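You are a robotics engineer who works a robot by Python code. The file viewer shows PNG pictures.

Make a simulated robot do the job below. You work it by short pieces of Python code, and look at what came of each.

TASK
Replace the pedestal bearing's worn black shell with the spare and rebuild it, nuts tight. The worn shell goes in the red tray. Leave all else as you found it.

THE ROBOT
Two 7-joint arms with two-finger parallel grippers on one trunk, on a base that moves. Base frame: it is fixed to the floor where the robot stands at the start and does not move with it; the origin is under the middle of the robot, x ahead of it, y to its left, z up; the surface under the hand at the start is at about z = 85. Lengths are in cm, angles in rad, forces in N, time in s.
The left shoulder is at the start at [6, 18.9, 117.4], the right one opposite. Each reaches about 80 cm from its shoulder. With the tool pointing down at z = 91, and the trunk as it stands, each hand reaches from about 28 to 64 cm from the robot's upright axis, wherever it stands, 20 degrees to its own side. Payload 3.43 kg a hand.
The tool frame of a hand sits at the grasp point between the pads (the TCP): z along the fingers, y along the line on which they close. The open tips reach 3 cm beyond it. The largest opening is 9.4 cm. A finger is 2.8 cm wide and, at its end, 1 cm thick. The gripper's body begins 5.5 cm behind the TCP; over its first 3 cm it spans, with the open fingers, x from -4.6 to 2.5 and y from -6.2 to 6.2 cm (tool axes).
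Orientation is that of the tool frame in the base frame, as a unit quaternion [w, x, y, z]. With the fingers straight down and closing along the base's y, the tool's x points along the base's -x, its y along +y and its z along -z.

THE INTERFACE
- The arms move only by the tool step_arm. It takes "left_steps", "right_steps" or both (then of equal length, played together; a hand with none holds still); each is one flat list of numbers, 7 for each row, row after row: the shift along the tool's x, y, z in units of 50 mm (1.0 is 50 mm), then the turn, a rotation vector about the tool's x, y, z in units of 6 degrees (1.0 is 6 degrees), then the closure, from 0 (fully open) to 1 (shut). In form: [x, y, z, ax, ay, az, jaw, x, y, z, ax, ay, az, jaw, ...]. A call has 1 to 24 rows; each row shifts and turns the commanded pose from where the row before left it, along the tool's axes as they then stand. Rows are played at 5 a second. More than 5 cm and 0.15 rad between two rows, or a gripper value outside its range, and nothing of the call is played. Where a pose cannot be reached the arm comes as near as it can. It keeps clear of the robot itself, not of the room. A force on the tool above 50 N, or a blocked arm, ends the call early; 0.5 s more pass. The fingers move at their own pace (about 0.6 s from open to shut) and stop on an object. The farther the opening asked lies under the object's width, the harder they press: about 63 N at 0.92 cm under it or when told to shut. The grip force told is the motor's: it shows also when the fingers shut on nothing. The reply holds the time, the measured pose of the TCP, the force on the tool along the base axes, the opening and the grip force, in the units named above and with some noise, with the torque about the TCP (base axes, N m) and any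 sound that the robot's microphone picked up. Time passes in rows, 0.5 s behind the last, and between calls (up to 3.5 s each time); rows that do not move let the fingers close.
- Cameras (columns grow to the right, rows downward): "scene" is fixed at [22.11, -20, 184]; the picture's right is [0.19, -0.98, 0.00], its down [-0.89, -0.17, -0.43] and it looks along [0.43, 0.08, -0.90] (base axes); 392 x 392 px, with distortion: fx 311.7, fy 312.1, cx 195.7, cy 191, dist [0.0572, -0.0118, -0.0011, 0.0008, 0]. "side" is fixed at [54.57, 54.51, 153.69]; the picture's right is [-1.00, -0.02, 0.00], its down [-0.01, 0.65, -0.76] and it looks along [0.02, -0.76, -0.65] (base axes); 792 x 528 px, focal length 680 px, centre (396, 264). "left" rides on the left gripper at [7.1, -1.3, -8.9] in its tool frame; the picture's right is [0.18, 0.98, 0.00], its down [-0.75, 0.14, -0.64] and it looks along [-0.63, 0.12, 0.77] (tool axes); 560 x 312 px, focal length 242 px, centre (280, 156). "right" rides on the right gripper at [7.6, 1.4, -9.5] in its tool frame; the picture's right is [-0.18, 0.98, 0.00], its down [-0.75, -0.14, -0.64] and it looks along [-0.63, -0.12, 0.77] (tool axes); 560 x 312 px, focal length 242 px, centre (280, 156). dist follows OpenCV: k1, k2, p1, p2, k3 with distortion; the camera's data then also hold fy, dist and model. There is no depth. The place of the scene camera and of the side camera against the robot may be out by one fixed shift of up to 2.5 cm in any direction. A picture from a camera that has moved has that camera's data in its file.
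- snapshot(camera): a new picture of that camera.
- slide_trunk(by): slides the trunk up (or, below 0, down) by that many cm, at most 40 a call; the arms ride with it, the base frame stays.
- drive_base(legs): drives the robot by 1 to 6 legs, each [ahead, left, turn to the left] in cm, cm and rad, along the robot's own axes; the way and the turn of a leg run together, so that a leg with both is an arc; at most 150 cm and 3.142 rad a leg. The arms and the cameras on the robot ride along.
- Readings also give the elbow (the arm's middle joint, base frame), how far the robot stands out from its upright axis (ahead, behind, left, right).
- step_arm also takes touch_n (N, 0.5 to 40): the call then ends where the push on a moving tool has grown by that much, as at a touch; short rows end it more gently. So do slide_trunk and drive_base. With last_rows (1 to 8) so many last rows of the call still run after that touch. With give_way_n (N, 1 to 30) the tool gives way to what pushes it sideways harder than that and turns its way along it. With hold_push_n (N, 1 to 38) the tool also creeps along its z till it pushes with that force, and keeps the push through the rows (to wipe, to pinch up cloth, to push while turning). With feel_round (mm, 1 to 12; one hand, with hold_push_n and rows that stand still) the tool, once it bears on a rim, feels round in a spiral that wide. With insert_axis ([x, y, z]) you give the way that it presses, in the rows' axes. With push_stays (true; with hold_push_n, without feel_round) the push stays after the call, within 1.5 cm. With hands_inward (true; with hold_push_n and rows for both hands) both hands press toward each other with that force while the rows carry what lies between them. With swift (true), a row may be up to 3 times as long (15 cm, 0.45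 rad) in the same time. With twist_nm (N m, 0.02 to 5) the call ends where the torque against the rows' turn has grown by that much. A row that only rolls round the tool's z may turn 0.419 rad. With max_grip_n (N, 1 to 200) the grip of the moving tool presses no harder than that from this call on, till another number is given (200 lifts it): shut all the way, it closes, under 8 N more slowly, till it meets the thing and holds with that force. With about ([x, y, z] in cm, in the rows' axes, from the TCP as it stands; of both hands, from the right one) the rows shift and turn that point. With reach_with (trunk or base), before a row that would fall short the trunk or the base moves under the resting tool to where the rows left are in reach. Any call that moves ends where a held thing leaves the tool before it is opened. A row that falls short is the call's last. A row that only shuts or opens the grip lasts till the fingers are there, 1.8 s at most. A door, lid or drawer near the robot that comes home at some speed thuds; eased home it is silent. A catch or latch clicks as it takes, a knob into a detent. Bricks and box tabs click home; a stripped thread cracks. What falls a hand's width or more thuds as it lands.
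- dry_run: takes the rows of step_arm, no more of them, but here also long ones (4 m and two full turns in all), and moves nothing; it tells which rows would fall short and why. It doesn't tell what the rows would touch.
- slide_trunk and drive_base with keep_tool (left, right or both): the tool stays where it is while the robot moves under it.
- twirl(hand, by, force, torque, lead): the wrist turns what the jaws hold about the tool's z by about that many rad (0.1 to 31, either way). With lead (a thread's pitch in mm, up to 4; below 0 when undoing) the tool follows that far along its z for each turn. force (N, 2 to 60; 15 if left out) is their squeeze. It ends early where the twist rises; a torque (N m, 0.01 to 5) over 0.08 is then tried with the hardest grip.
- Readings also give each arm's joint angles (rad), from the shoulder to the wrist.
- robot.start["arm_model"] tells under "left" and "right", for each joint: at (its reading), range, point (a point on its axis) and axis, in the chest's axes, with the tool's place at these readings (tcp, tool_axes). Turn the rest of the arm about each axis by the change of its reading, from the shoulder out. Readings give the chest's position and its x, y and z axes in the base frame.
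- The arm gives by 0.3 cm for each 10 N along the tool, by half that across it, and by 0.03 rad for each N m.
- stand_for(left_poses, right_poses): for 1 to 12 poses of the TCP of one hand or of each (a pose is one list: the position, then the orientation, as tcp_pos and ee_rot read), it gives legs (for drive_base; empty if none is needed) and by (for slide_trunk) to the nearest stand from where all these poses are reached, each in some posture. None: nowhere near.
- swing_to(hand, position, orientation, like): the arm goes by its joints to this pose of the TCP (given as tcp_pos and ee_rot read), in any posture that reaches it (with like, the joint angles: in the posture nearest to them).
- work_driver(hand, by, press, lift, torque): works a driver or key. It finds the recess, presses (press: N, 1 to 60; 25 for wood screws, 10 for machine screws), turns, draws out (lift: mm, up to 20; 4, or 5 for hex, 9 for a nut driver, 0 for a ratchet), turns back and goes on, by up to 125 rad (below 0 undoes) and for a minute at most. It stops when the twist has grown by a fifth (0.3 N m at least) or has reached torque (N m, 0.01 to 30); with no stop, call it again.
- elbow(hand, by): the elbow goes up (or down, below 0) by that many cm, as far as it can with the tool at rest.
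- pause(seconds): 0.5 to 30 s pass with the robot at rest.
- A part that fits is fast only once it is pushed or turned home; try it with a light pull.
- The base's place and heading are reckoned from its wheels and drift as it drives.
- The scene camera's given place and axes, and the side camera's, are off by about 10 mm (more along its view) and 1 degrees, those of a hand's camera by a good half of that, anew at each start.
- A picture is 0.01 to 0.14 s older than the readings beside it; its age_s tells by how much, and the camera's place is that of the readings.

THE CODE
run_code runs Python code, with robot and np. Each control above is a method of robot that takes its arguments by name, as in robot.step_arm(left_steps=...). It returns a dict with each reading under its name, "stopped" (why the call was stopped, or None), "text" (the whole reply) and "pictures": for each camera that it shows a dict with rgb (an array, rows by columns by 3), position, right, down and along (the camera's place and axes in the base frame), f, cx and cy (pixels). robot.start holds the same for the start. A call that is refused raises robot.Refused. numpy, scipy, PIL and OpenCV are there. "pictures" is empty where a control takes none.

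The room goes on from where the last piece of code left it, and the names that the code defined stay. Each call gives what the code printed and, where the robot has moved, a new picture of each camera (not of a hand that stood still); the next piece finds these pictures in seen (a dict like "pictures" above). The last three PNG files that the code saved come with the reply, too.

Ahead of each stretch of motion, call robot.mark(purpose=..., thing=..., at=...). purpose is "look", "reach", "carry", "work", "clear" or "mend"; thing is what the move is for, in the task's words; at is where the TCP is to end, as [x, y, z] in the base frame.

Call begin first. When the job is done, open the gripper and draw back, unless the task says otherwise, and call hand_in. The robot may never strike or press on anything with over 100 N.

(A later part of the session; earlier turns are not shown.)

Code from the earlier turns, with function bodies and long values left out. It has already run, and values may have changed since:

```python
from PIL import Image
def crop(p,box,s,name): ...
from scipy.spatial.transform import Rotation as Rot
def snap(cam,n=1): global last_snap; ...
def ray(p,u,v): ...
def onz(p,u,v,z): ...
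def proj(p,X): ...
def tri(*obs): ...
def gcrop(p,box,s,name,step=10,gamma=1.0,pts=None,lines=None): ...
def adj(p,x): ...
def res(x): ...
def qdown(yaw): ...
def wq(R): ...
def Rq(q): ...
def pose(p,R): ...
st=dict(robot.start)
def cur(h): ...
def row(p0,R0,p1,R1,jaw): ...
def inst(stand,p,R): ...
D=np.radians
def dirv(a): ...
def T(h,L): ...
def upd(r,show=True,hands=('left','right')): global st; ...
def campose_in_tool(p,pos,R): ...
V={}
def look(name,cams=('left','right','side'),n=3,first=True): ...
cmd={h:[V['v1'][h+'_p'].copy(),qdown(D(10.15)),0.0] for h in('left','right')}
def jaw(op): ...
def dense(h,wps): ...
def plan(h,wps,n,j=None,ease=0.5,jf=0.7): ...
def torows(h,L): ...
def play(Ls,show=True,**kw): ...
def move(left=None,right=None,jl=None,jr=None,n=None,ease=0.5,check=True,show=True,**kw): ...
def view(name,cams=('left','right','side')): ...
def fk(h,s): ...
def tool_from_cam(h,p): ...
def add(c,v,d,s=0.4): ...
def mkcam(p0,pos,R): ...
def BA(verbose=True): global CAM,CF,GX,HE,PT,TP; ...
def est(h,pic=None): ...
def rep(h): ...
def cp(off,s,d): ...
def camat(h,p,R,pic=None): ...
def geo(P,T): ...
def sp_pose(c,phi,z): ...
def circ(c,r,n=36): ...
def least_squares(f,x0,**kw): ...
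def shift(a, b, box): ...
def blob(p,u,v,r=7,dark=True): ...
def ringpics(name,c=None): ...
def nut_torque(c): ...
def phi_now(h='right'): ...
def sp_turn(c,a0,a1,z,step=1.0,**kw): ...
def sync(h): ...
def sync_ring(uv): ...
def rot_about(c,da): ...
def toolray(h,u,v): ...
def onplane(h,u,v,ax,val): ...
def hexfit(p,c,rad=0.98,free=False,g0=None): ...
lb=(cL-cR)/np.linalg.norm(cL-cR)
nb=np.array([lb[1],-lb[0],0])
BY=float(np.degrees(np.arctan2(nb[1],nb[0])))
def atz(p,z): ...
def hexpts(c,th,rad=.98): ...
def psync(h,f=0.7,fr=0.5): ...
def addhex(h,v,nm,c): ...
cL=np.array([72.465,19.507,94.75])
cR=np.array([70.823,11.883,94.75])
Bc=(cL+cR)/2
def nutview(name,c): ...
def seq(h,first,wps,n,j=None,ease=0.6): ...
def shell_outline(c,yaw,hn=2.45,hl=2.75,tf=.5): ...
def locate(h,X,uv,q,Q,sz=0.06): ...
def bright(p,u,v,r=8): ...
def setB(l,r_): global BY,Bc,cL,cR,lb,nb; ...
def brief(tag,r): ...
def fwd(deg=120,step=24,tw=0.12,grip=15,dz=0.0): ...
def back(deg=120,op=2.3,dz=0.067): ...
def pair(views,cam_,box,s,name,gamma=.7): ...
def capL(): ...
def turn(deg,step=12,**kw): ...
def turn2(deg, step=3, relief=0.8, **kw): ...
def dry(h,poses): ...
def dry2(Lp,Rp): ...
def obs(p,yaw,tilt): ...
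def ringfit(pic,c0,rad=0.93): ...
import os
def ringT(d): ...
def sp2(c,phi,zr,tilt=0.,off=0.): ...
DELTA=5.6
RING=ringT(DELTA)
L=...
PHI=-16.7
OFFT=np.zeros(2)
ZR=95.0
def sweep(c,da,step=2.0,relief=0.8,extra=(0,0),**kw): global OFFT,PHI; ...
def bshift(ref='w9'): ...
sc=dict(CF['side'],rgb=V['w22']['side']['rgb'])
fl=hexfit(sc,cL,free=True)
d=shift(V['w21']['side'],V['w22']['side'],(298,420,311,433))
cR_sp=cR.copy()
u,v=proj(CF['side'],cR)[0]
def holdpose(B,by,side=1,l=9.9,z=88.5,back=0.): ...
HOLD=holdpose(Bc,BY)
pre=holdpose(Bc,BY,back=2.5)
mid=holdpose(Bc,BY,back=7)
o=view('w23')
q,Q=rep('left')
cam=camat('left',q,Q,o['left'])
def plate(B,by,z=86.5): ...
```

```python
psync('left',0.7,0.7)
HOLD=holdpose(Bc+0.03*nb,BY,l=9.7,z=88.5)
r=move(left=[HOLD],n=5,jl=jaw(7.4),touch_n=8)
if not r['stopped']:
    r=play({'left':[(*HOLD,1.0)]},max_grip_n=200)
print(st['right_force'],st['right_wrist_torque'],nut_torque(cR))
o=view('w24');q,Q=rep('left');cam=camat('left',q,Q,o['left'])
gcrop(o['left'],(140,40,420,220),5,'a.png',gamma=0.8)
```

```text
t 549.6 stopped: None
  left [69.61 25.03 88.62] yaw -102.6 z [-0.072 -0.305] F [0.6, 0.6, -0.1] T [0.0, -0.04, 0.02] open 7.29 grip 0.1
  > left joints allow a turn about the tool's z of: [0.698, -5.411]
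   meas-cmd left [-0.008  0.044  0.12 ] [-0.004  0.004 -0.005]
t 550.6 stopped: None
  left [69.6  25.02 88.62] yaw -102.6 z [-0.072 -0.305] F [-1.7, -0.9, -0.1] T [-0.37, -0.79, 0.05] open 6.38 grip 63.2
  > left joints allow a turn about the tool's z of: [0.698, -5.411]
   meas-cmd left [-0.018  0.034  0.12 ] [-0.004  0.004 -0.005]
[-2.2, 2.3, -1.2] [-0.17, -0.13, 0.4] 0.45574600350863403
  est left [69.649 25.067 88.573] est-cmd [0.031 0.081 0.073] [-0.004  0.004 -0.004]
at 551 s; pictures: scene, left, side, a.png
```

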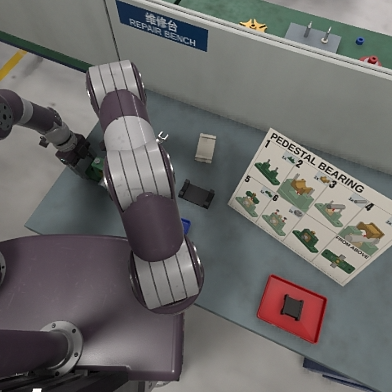

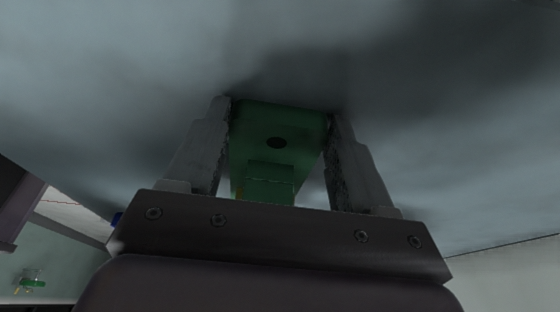

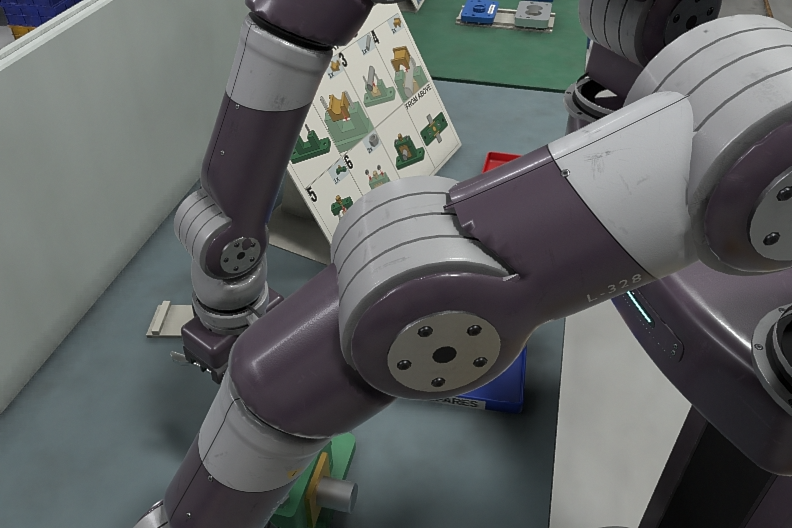

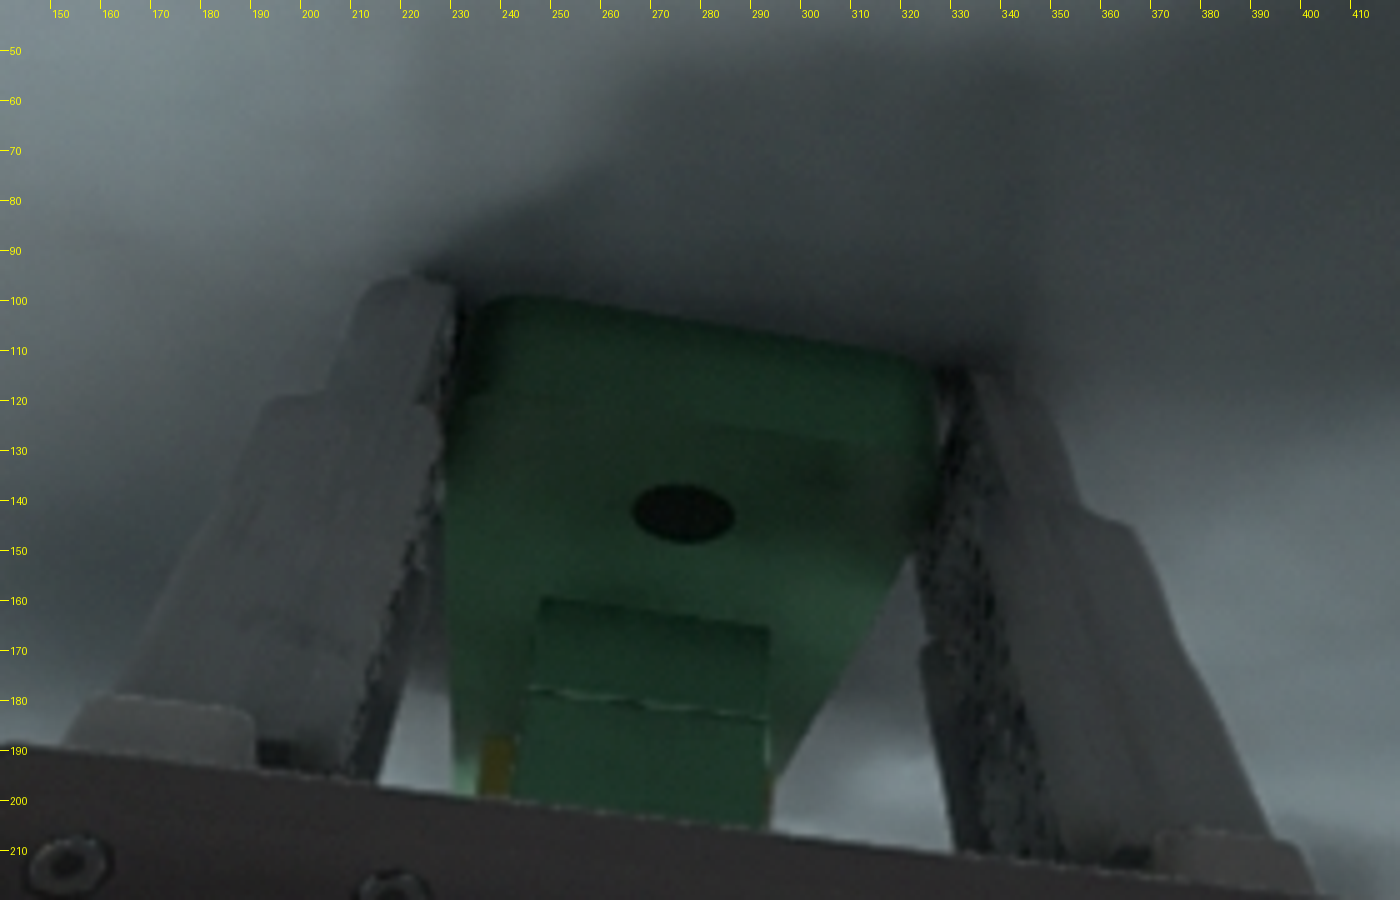

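```python
robot.mark(purpose='work',thing='right nut',at=[float(x) for x in sp2(cR,-60,95.05)[0]])
def bs(ref='w24'):
    s=snap('side');return shift(V[ref]['side'],s,(335,475,362,515)).round(2),shift(V[ref]['side'],s,(338,428,360,460)).round(2),'Fl',st['left_force'],st['left_wrist_torque']
r=sweep(cR_sp,-14,relief=0.3,touch_n=14);print(bs())
```

```text
cmd phi -50.7 meas -48.9 torque 1.08 F(along,across,z) -3.8 2.6 -4.6 T [-0.13, -0.26, 0.84] open 1.68 None []
(array([-0.29,  0.  ,  1.  ]), array([ 0.2 , -0.51,  0.99]), 'Fl', [0.3, -2.0, -0.3], [-0.35, -0.95, 0.0])
at 553 s; pictures: scene, right, side
```

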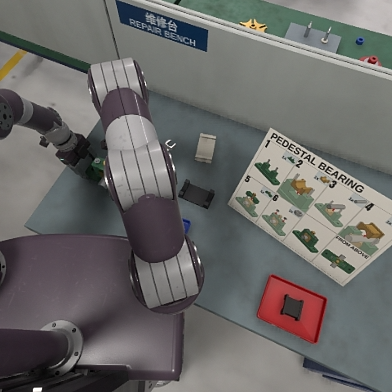

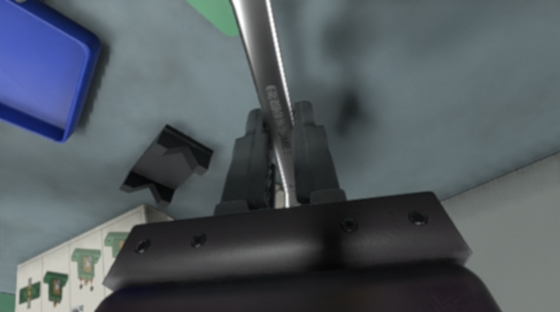

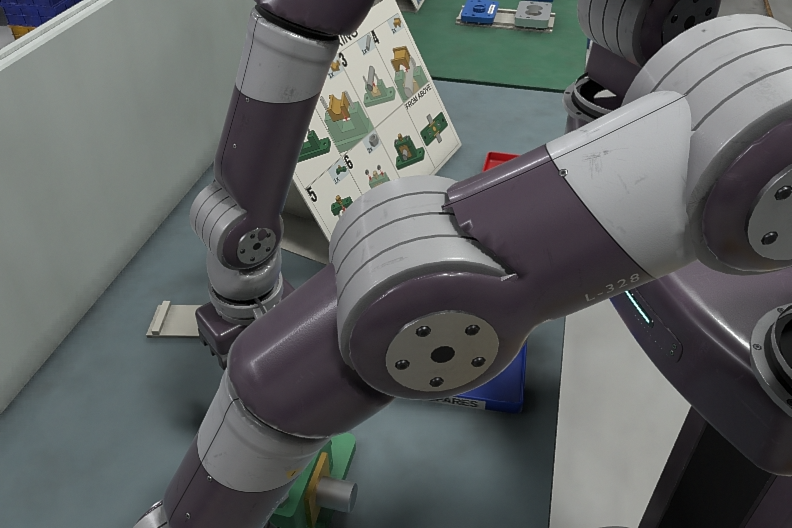

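```python
ZR=94.88
r=sweep(cR_sp,-26,relief=0.0,extra=(-0.05,-0.03),touch_n=14);print(bs())
o=view('w25')
Image.fromarray(np.hstack([V['w21']['right']['rgb'][:230,180:400],o['right']['rgb'][:230,180:400]])).resize((1760,920),Image.BICUBIC).save('b.png')
```

```text
cmd phi -76.7 meas -61.1 torque 1.10 F(along,across,z) -3.6 -5.4 -1.1 T [0.31, 0.46, 1.5] open 1.75 stopped in row 10 (right hand): the force on the tool changed by as much as was asked; the commanded pose now lies on the row's line, as far along as the tool got []
(array([3.97, 2.89, 0.97]), array([ 2.89, -5.21,  0.7 ]), 'Fl', [2.8, -0.1, 0.2], [-0.21, -0.77, -0.26])
at 555 s; pictures: scene, right, left, side, b.png
```

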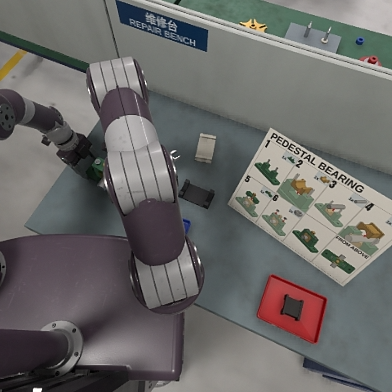

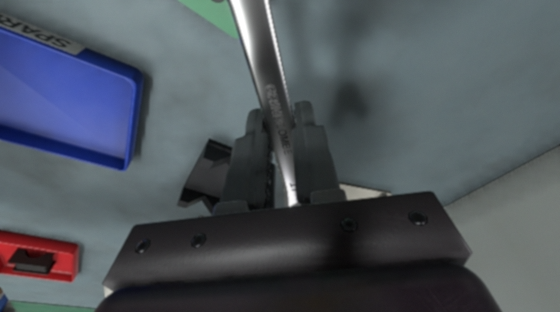

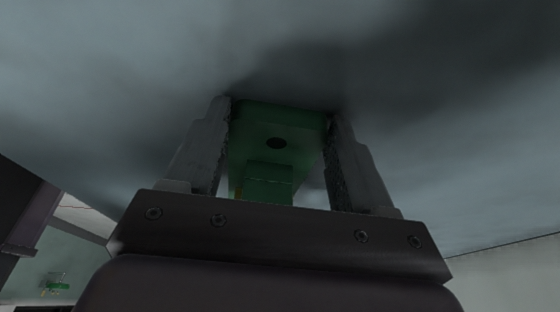

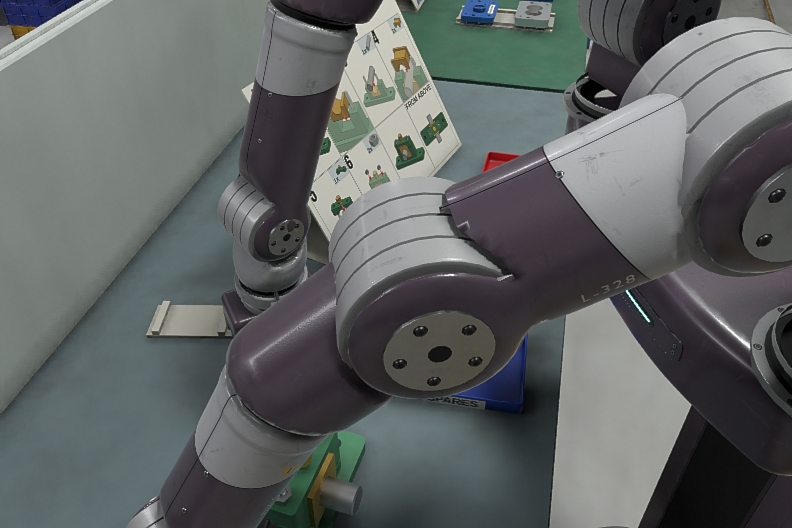

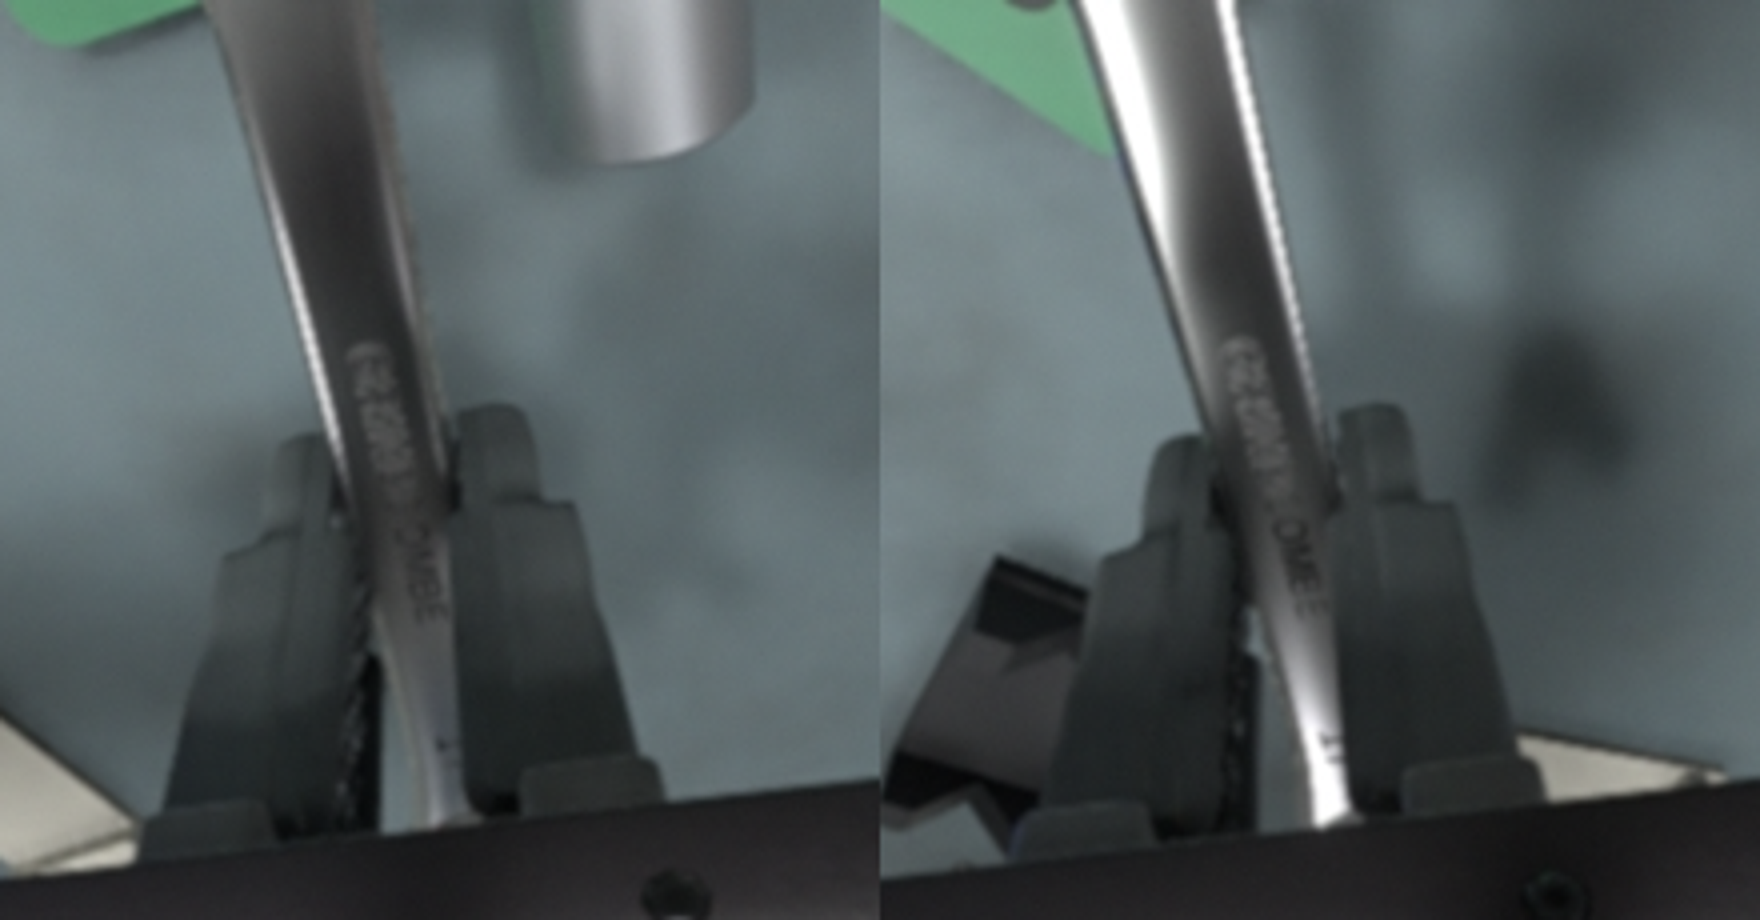

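```python
o=V['w25'];q,Q=est('right');print('right',q,phi_now(),'ring est',q+Q.apply(RING),Q.apply([0,0,1]));print('left',est('left')[0],phi_now('left'))
ims=[]
for k in('w24','w25'):
    gcrop(V[k]['side'],(260,420,375,528),8,'t.png',gamma=0.7);ims.append(np.array(Image.open('t.png')))
Image.fromarray(np.hstack(ims)).save('a.png');os.remove('t.png')
ims=[]
for k in('w24','w25'):
    gcrop(V[k]['left'],(220,90,340,210),8,'t.png',gamma=0.6);ims.append(np.array(Image.open('t.png')))
Image.fromarray(np.hstack(ims)).save('b.png');os.remove('t.png')
print(st['right_force'],st['right_wrist_torque'])
```

```text
right [70.543  3.762 96.582] 298.9321313993953 ring est [66.161 11.674 94.963] [ 0.054 -0.075 -0.996]
left [69.862 24.793 88.554] 253.96772074560323
[-6.1, 2.3, -1.1] [0.31, 0.46, 1.5]
at 555 s; pictures: a.png, b.png
```

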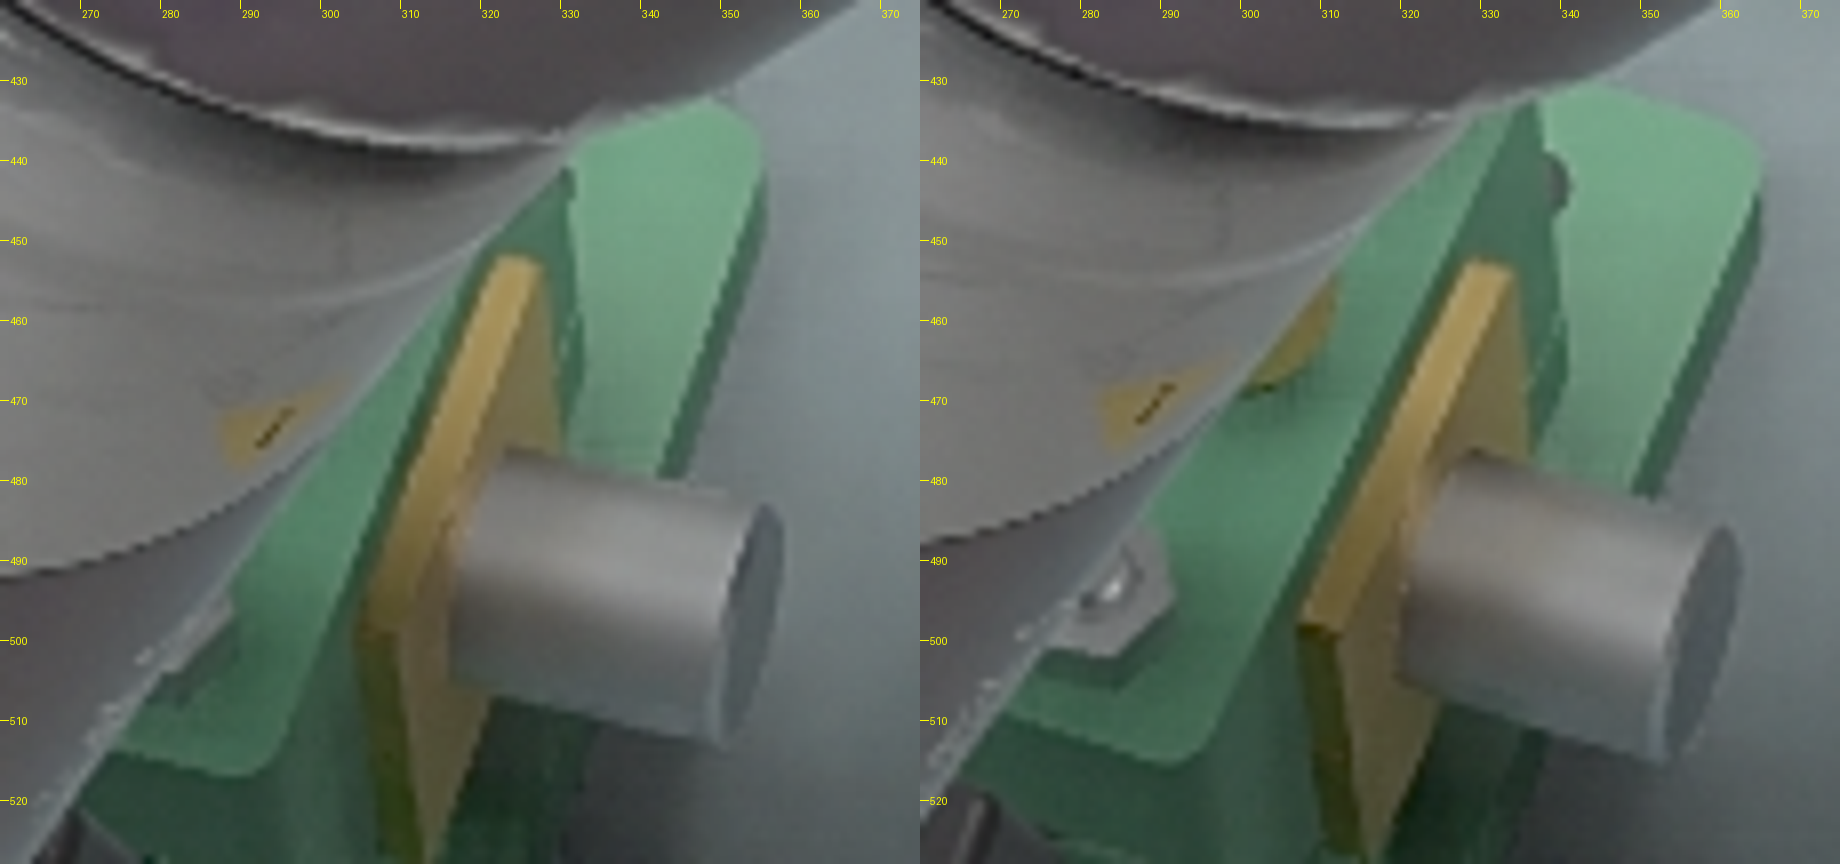

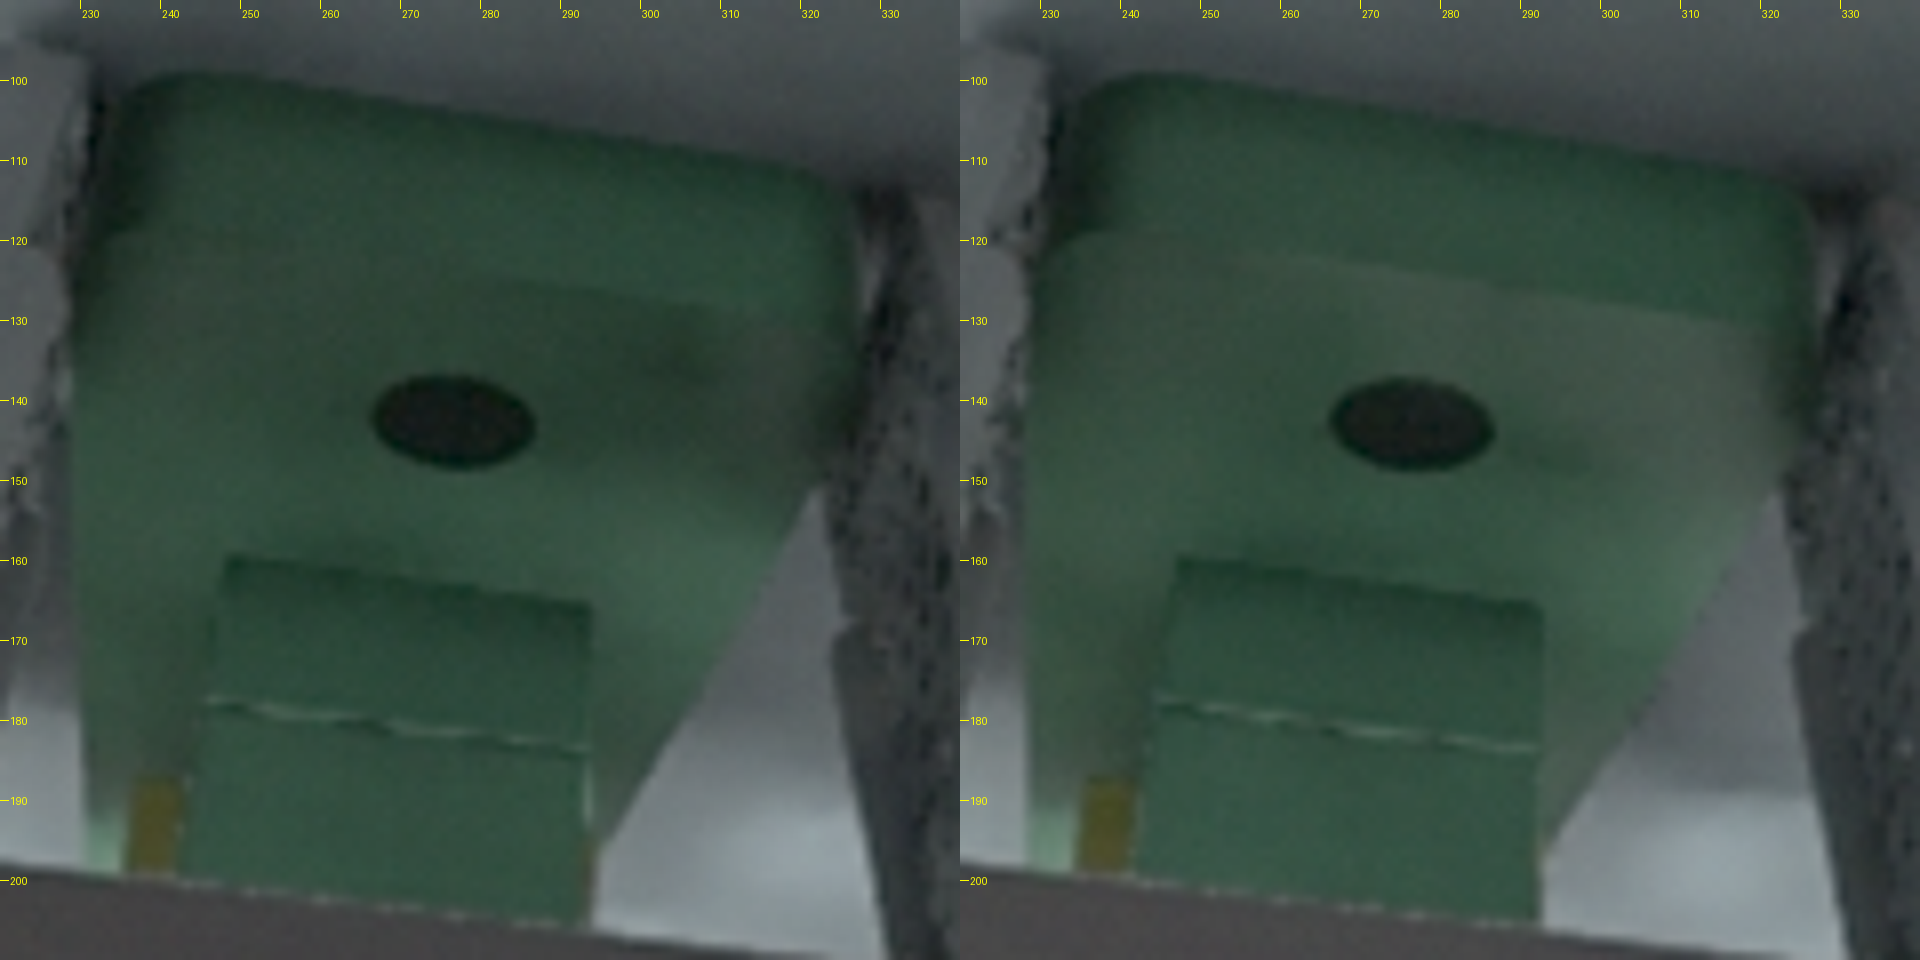

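```python
S=CF['side']
feat=[((321.7,452.0),(328.3,452.5),92.92),((304.5,498.0),(307.4,497.8),92.92),((289.3,496.5),(292.3,495.3),94.75),((282,504.3),(284,502.3),94.75),((355.3,440),(365,442),86.5),((353.7,498),(358,500.5),90.4)]
A=np.array([onz(S,*a,z)[:2] for a,b,z in feat]);B=np.array([onz(S,*b,z)[:2] for a,b,z in feat])
a0,b0=A.mean(0),B.mean(0);H=(A-a0).T@(B-b0);th=np.arctan2(H[0,1]-H[1,0],H[0,0]+H[1,1]);M=np.array([[np.cos(th),-np.sin(th)],[np.sin(th),np.cos(th)]])
print(np.degrees(th),np.abs((A-a0)@M.T+b0-B).max());mv=lambda p:np.r_[M@(p[:2]-a0)+b0,0]
setB(mv(cL),mv(cR));print(cL,cR)
q,Q=est('right');F=np.array(st['right_force'])+[0,0,.7];T=np.array(st['right_wrist_torque'])
pc=q-F*[.015,.015,.03];Rc=Rot.from_rotvec(-T*.03)*Q;print('cmd by load',pc,(Rc*Q.inv()).as_rotvec())
for a in(-62,-63,-64):
    p_,R_=sp2(cR_sp+OFFT[0]*dirv(a)+OFFT[1]*dirv(a+90),a,ZR);print(a,p_,(R_*Q.inv()).as_rotvec())
print('target',sp2(cR,-56.5,94.97)[0])
```

```text
-4.238975136938719 0.03780698304414187
bearing [66.973 15.377 94.75 ] -16.655638626364087 7.798266965039045
[68.091 19.113 94.75 ] [65.856 11.642 94.75 ]
cmd by load [70.634  3.727 96.594] [-0.009 -0.014 -0.045]
-62 [71.22   3.793 96.55 ] [-0.01   0.006 -0.017]
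-63 [71.081  3.719 96.55 ] [-0.01   0.006 -0.034]
-64 [70.94   3.648 96.55 ] [-0.01   0.007 -0.052]
target [70.859  4.119 96.64 ]
at 555 s; pictures: none, as the robot has not moved
```

```python
robot.mark(purpose='carry',thing='spanner to the left nut',at=[float(x) for x in sp2(cL,-10,95.05)[0]])
cmd['right'][0]=pc+[0.06,0,0];cmd['right'][1]=Rot.from_rotvec([-0.008,-0.004,-0.045])*Q
r=move(right=[sp2(cR,-56.8,95.0)],n=4,ease=0.3)
q,Q=est('right');print(q+Q.apply(RING),nut_torque(cR),st['left_force'],st['left_wrist_torque'],phi_now('left'))
o=view('w26');print(bs('w25'))
Image.fromarray(np.hstack([V['w21']['right']['rgb'][:230,180:400],o['right']['rgb'][:230,180:400]])).resize((1760,920),Image.BICUBIC).save('b.png')
```

```text
t 556.1 stopped: None
  right [70.91  4.04 96.61] yaw -56.7 z [ 0.052 -0.076] F [3.4, -4.4, -2.4] T [-0.12, -0.1, -0.01] open 1.7 grip 63.2
  > right joints allow a turn about the tool's z of: [1.222, -4.712]
   meas-cmd right [ 0.09  -0.053 -0.06 ] [0.006 0.001 0.002]
[65.917 11.629 95.033] 0.026082020709204908 [-0.3, 2.4, -0.5] [-0.16, -0.94, -0.21] 253.96067493483534
(array([ 0.12, -0.01,  1.  ]), array([-0.03, -1.19,  0.97]), 'Fl', [-0.3, 2.4, -0.5], [-0.16, -0.94, -0.21])
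at 556 s; pictures: scene, right, side, b.png
```

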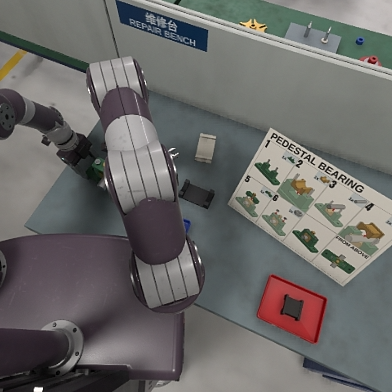

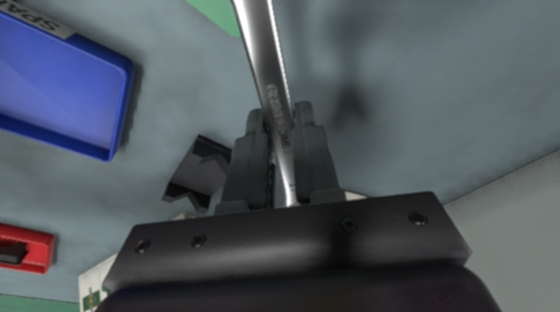

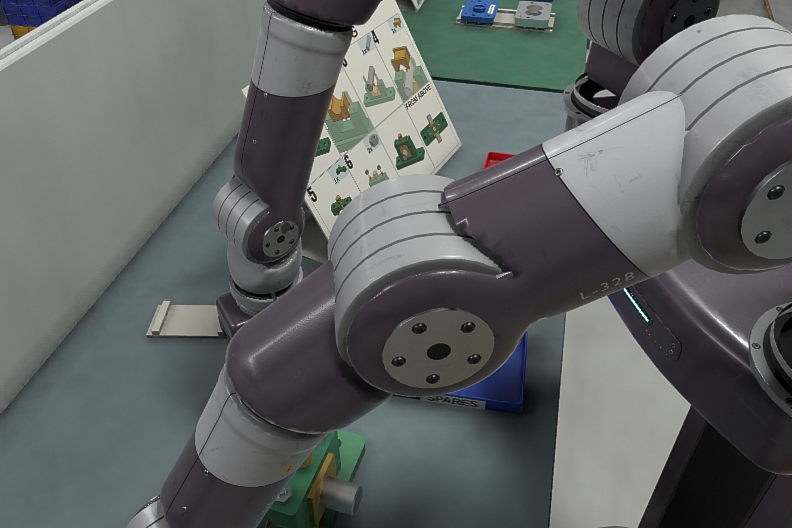

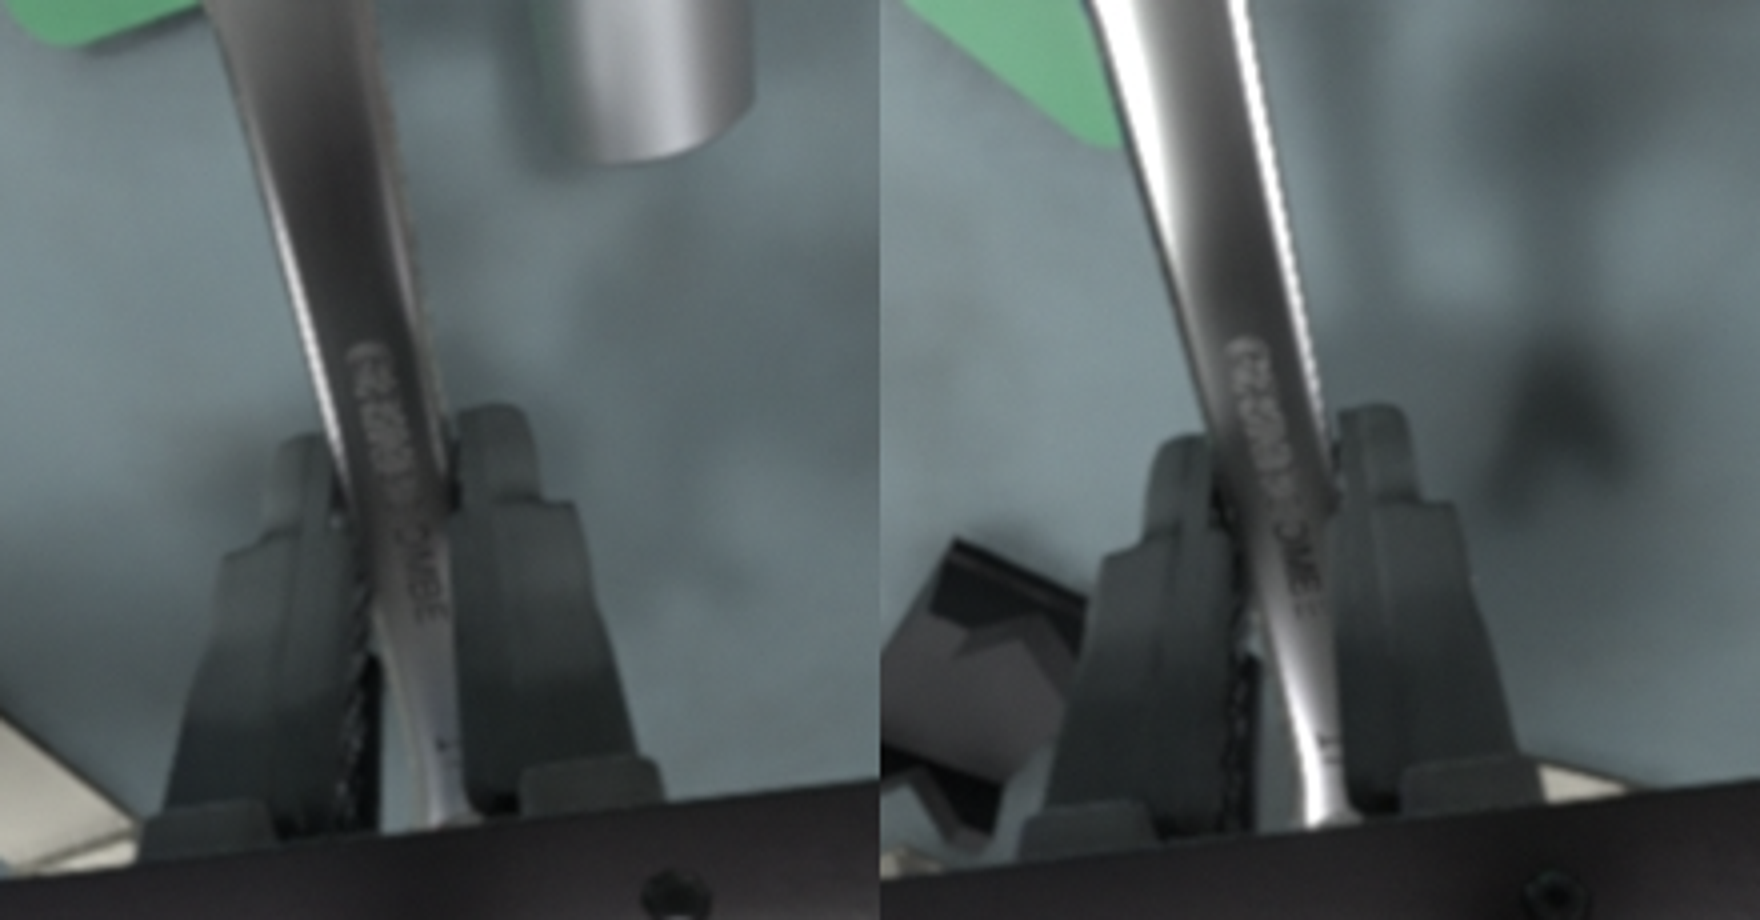

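```python
first=[(*sp2(cR,-56.8,zz,0,off),1.0) for zz,off in((95.0,0.12),(95.2,0.12),(95.55,0.12),(96.0,0.12))]
PL=-10.7
L=seq('right',first,[sp2(cR,-56.8,96.9,0,0.12),sp2(cR+1.2*lb+1.0*nb,-48,98.1,1),sp2(Bc+1.5*nb,-33,98.4,2.5),sp2(cL-0.8*lb+0.7*nb,-16,98.0,4.5),sp2(cL,PL,96.65,5,0.3)],13,ease=0.5)
t=robot.dry_run(right_steps=torows('right',L))['text'];print(t[:300])
print([tuple(np.round([(x-Bc)@lb,(x-Bc)@nb,x[2]],1).tolist()) for x in [p+R.apply(RING) for p,R,_ in L]])
if 'every row' in t:
    r=play({'right':L})
    o=ringpics('w27',cL);print(bs('w25'))
    Image.fromarray(np.hstack([V['w21']['right']['rgb'][:230,180:400],o['right']['rgb'][:230,180:400]])).resize((1760,920),Image.BICUBIC).save('b.png')
```

```text
every row is in reach
[(-4.0, 0.1, 95.0), (-4.0, 0.1, 95.2), (-4.0, 0.1, 95.6), (-4.0, 0.1, 96.0), (-4.0, 0.1, 96.9), (-4.0, 0.1, 97.4), (-3.4, 0.6, 97.9), (-2.6, 1.0, 98.1), (-1.8, 1.3, 98.2), (-0.8, 1.5, 98.3), (0.2, 1.5, 98.4), (1.2, 1.3, 98.4), (2.1, 1.1, 98.3), (2.8, 0.8, 98.1), (3.3, 0.6, 97.9), (3.6, 0.4, 97.3), (3.9, 0.3, 96.6)]
t 560.0 stopped: None
  right [77.27 17.42 97.67] yaw -10.7 z [0.003 0.01 ] F [-0.5, -0.2, -2.0] T [0.03, 0.02, 0.01] open 1.7 grip 63.1
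  > right joints allow a turn about the tool's z of: [2.094, -3.665]
   meas-cmd right [-0.107  0.041  0.144] [0.012 0.007 0.001]
ring est [68.33  19.111 96.882]
(array([ 0.7 , -2.38,  0.88]), array([ 0.04, -0.48,  0.99]), 'Fl', [4.6, 2.3, -0.3], [0.29, 0.95, -0.47])
at 560 s; pictures: scene, right, side, c.png, b.png
```

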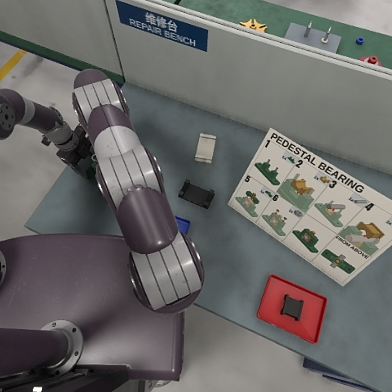

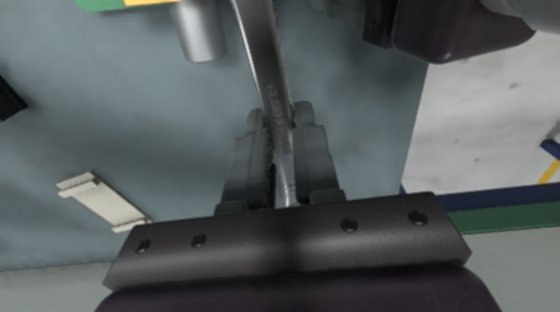

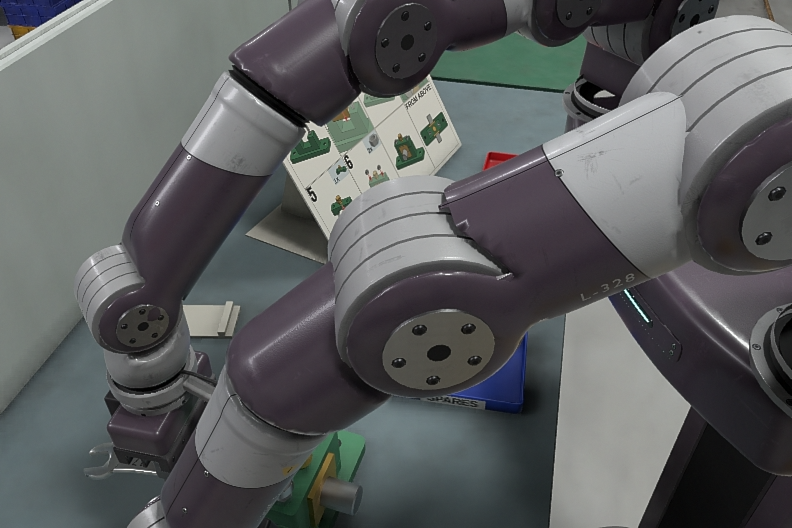

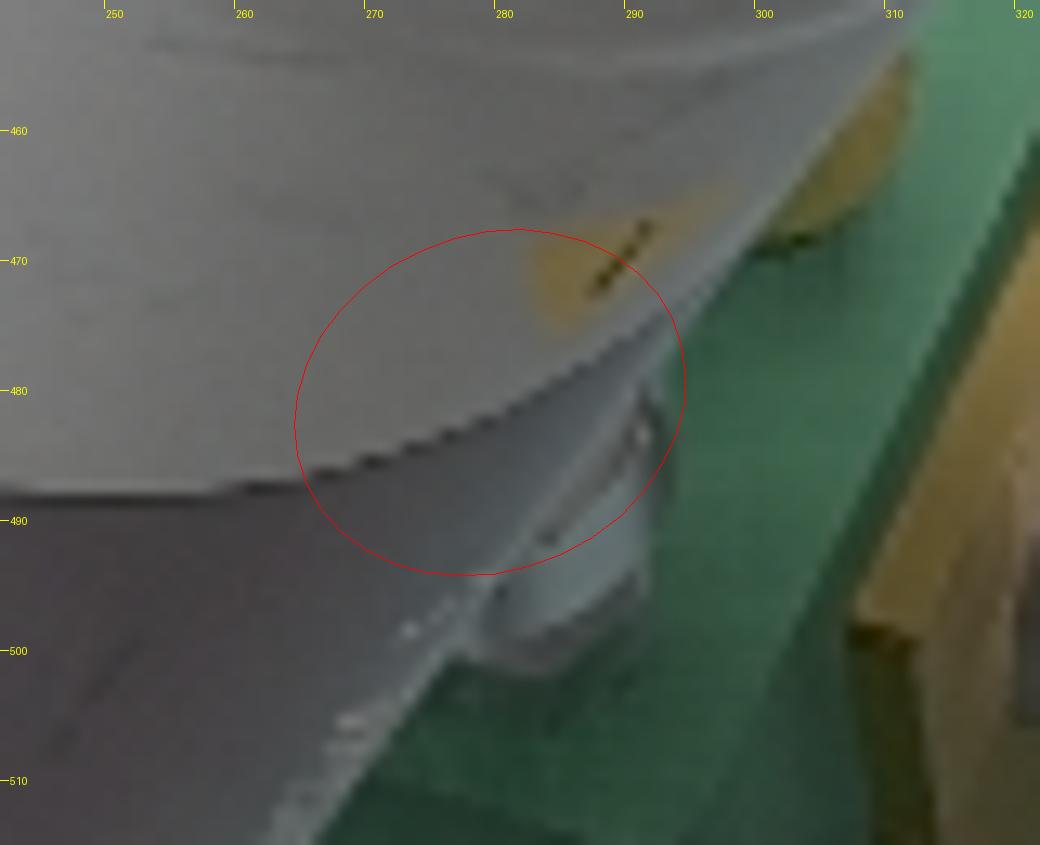

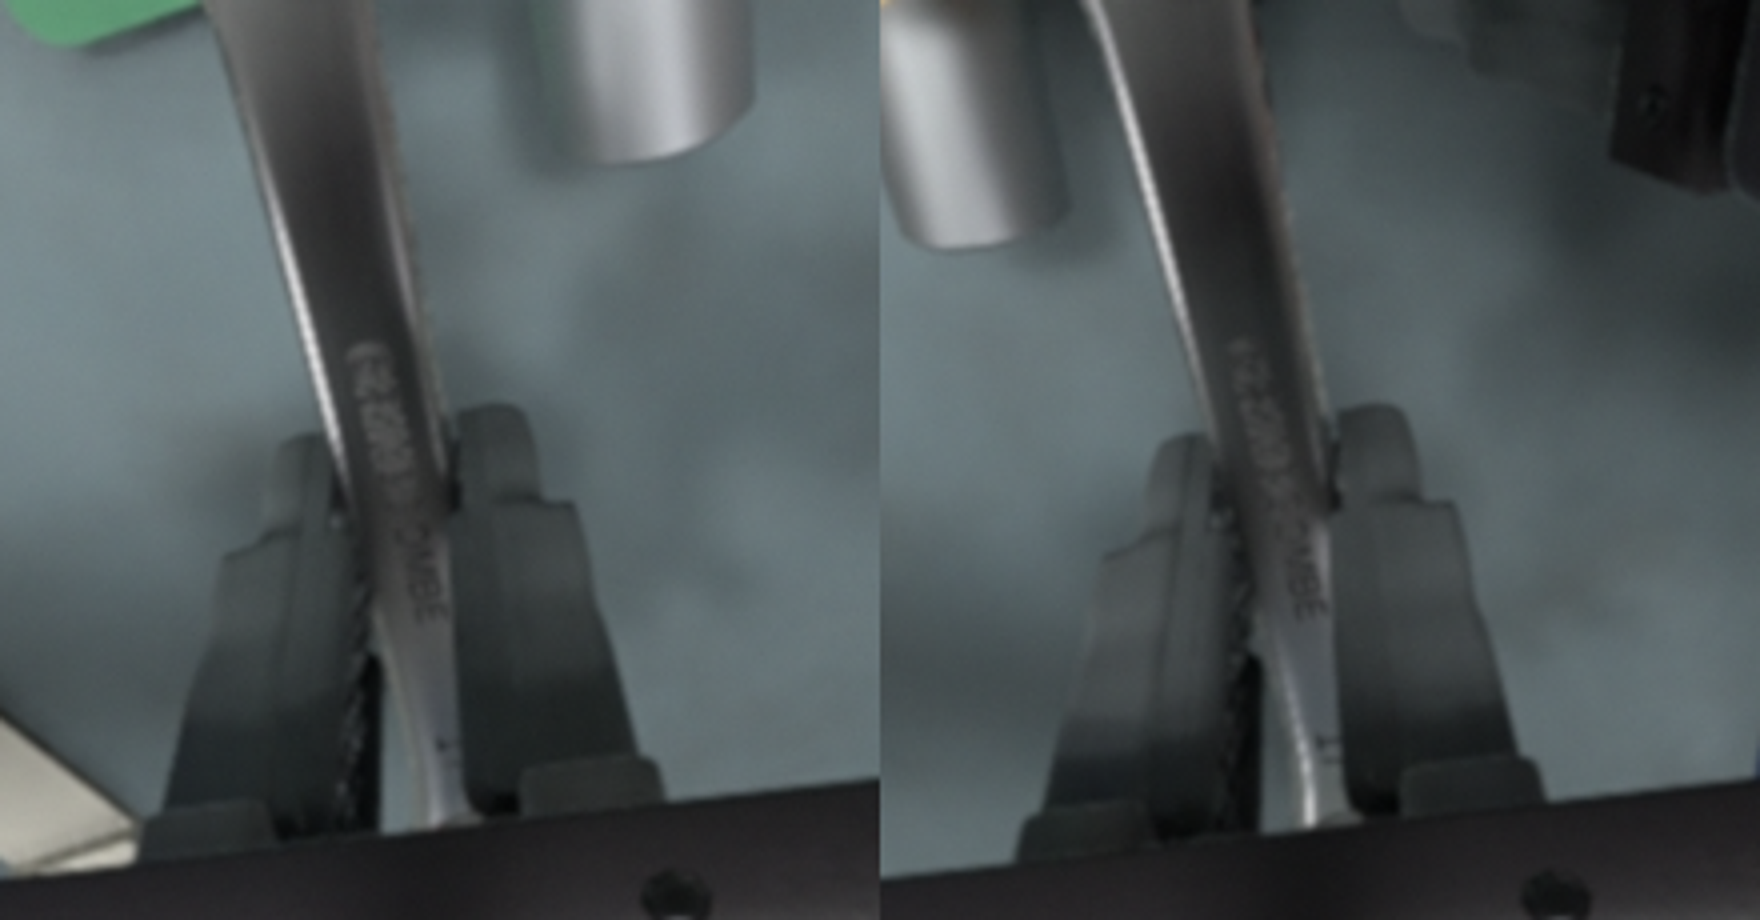

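```python
psync('right',0.85,0.7)
L=[(*sp2(cL,PL,zz,5,0.28),1.0) for zz in(96.5,96.1,95.85,95.7,95.58)]
r=play({'right':L},touch_n=6)
q,Q=est('right');print(q+Q.apply(RING)-atz(cL,0))
if not r['stopped']:
    o=ringpics('w28',cL)
```

```text
t 561.3 stopped: None
  right [77.35 17.33 96.45] yaw -10.6 z [ 0.006 -0.001] F [-0.4, 0.4, -1.2] T [-0.02, 0.15, 0.02] open 1.7 grip 62.7
  > right joints allow a turn about the tool's z of: [2.094, -3.84]
   meas-cmd right [-0.007 -0.052 -0.006] [0.001 0.004 0.003]
[ 0.321 -0.127 95.681]
ring est [68.412 18.986 95.681]
at 561 s; pictures: scene, right, side, c.png, b.png
```

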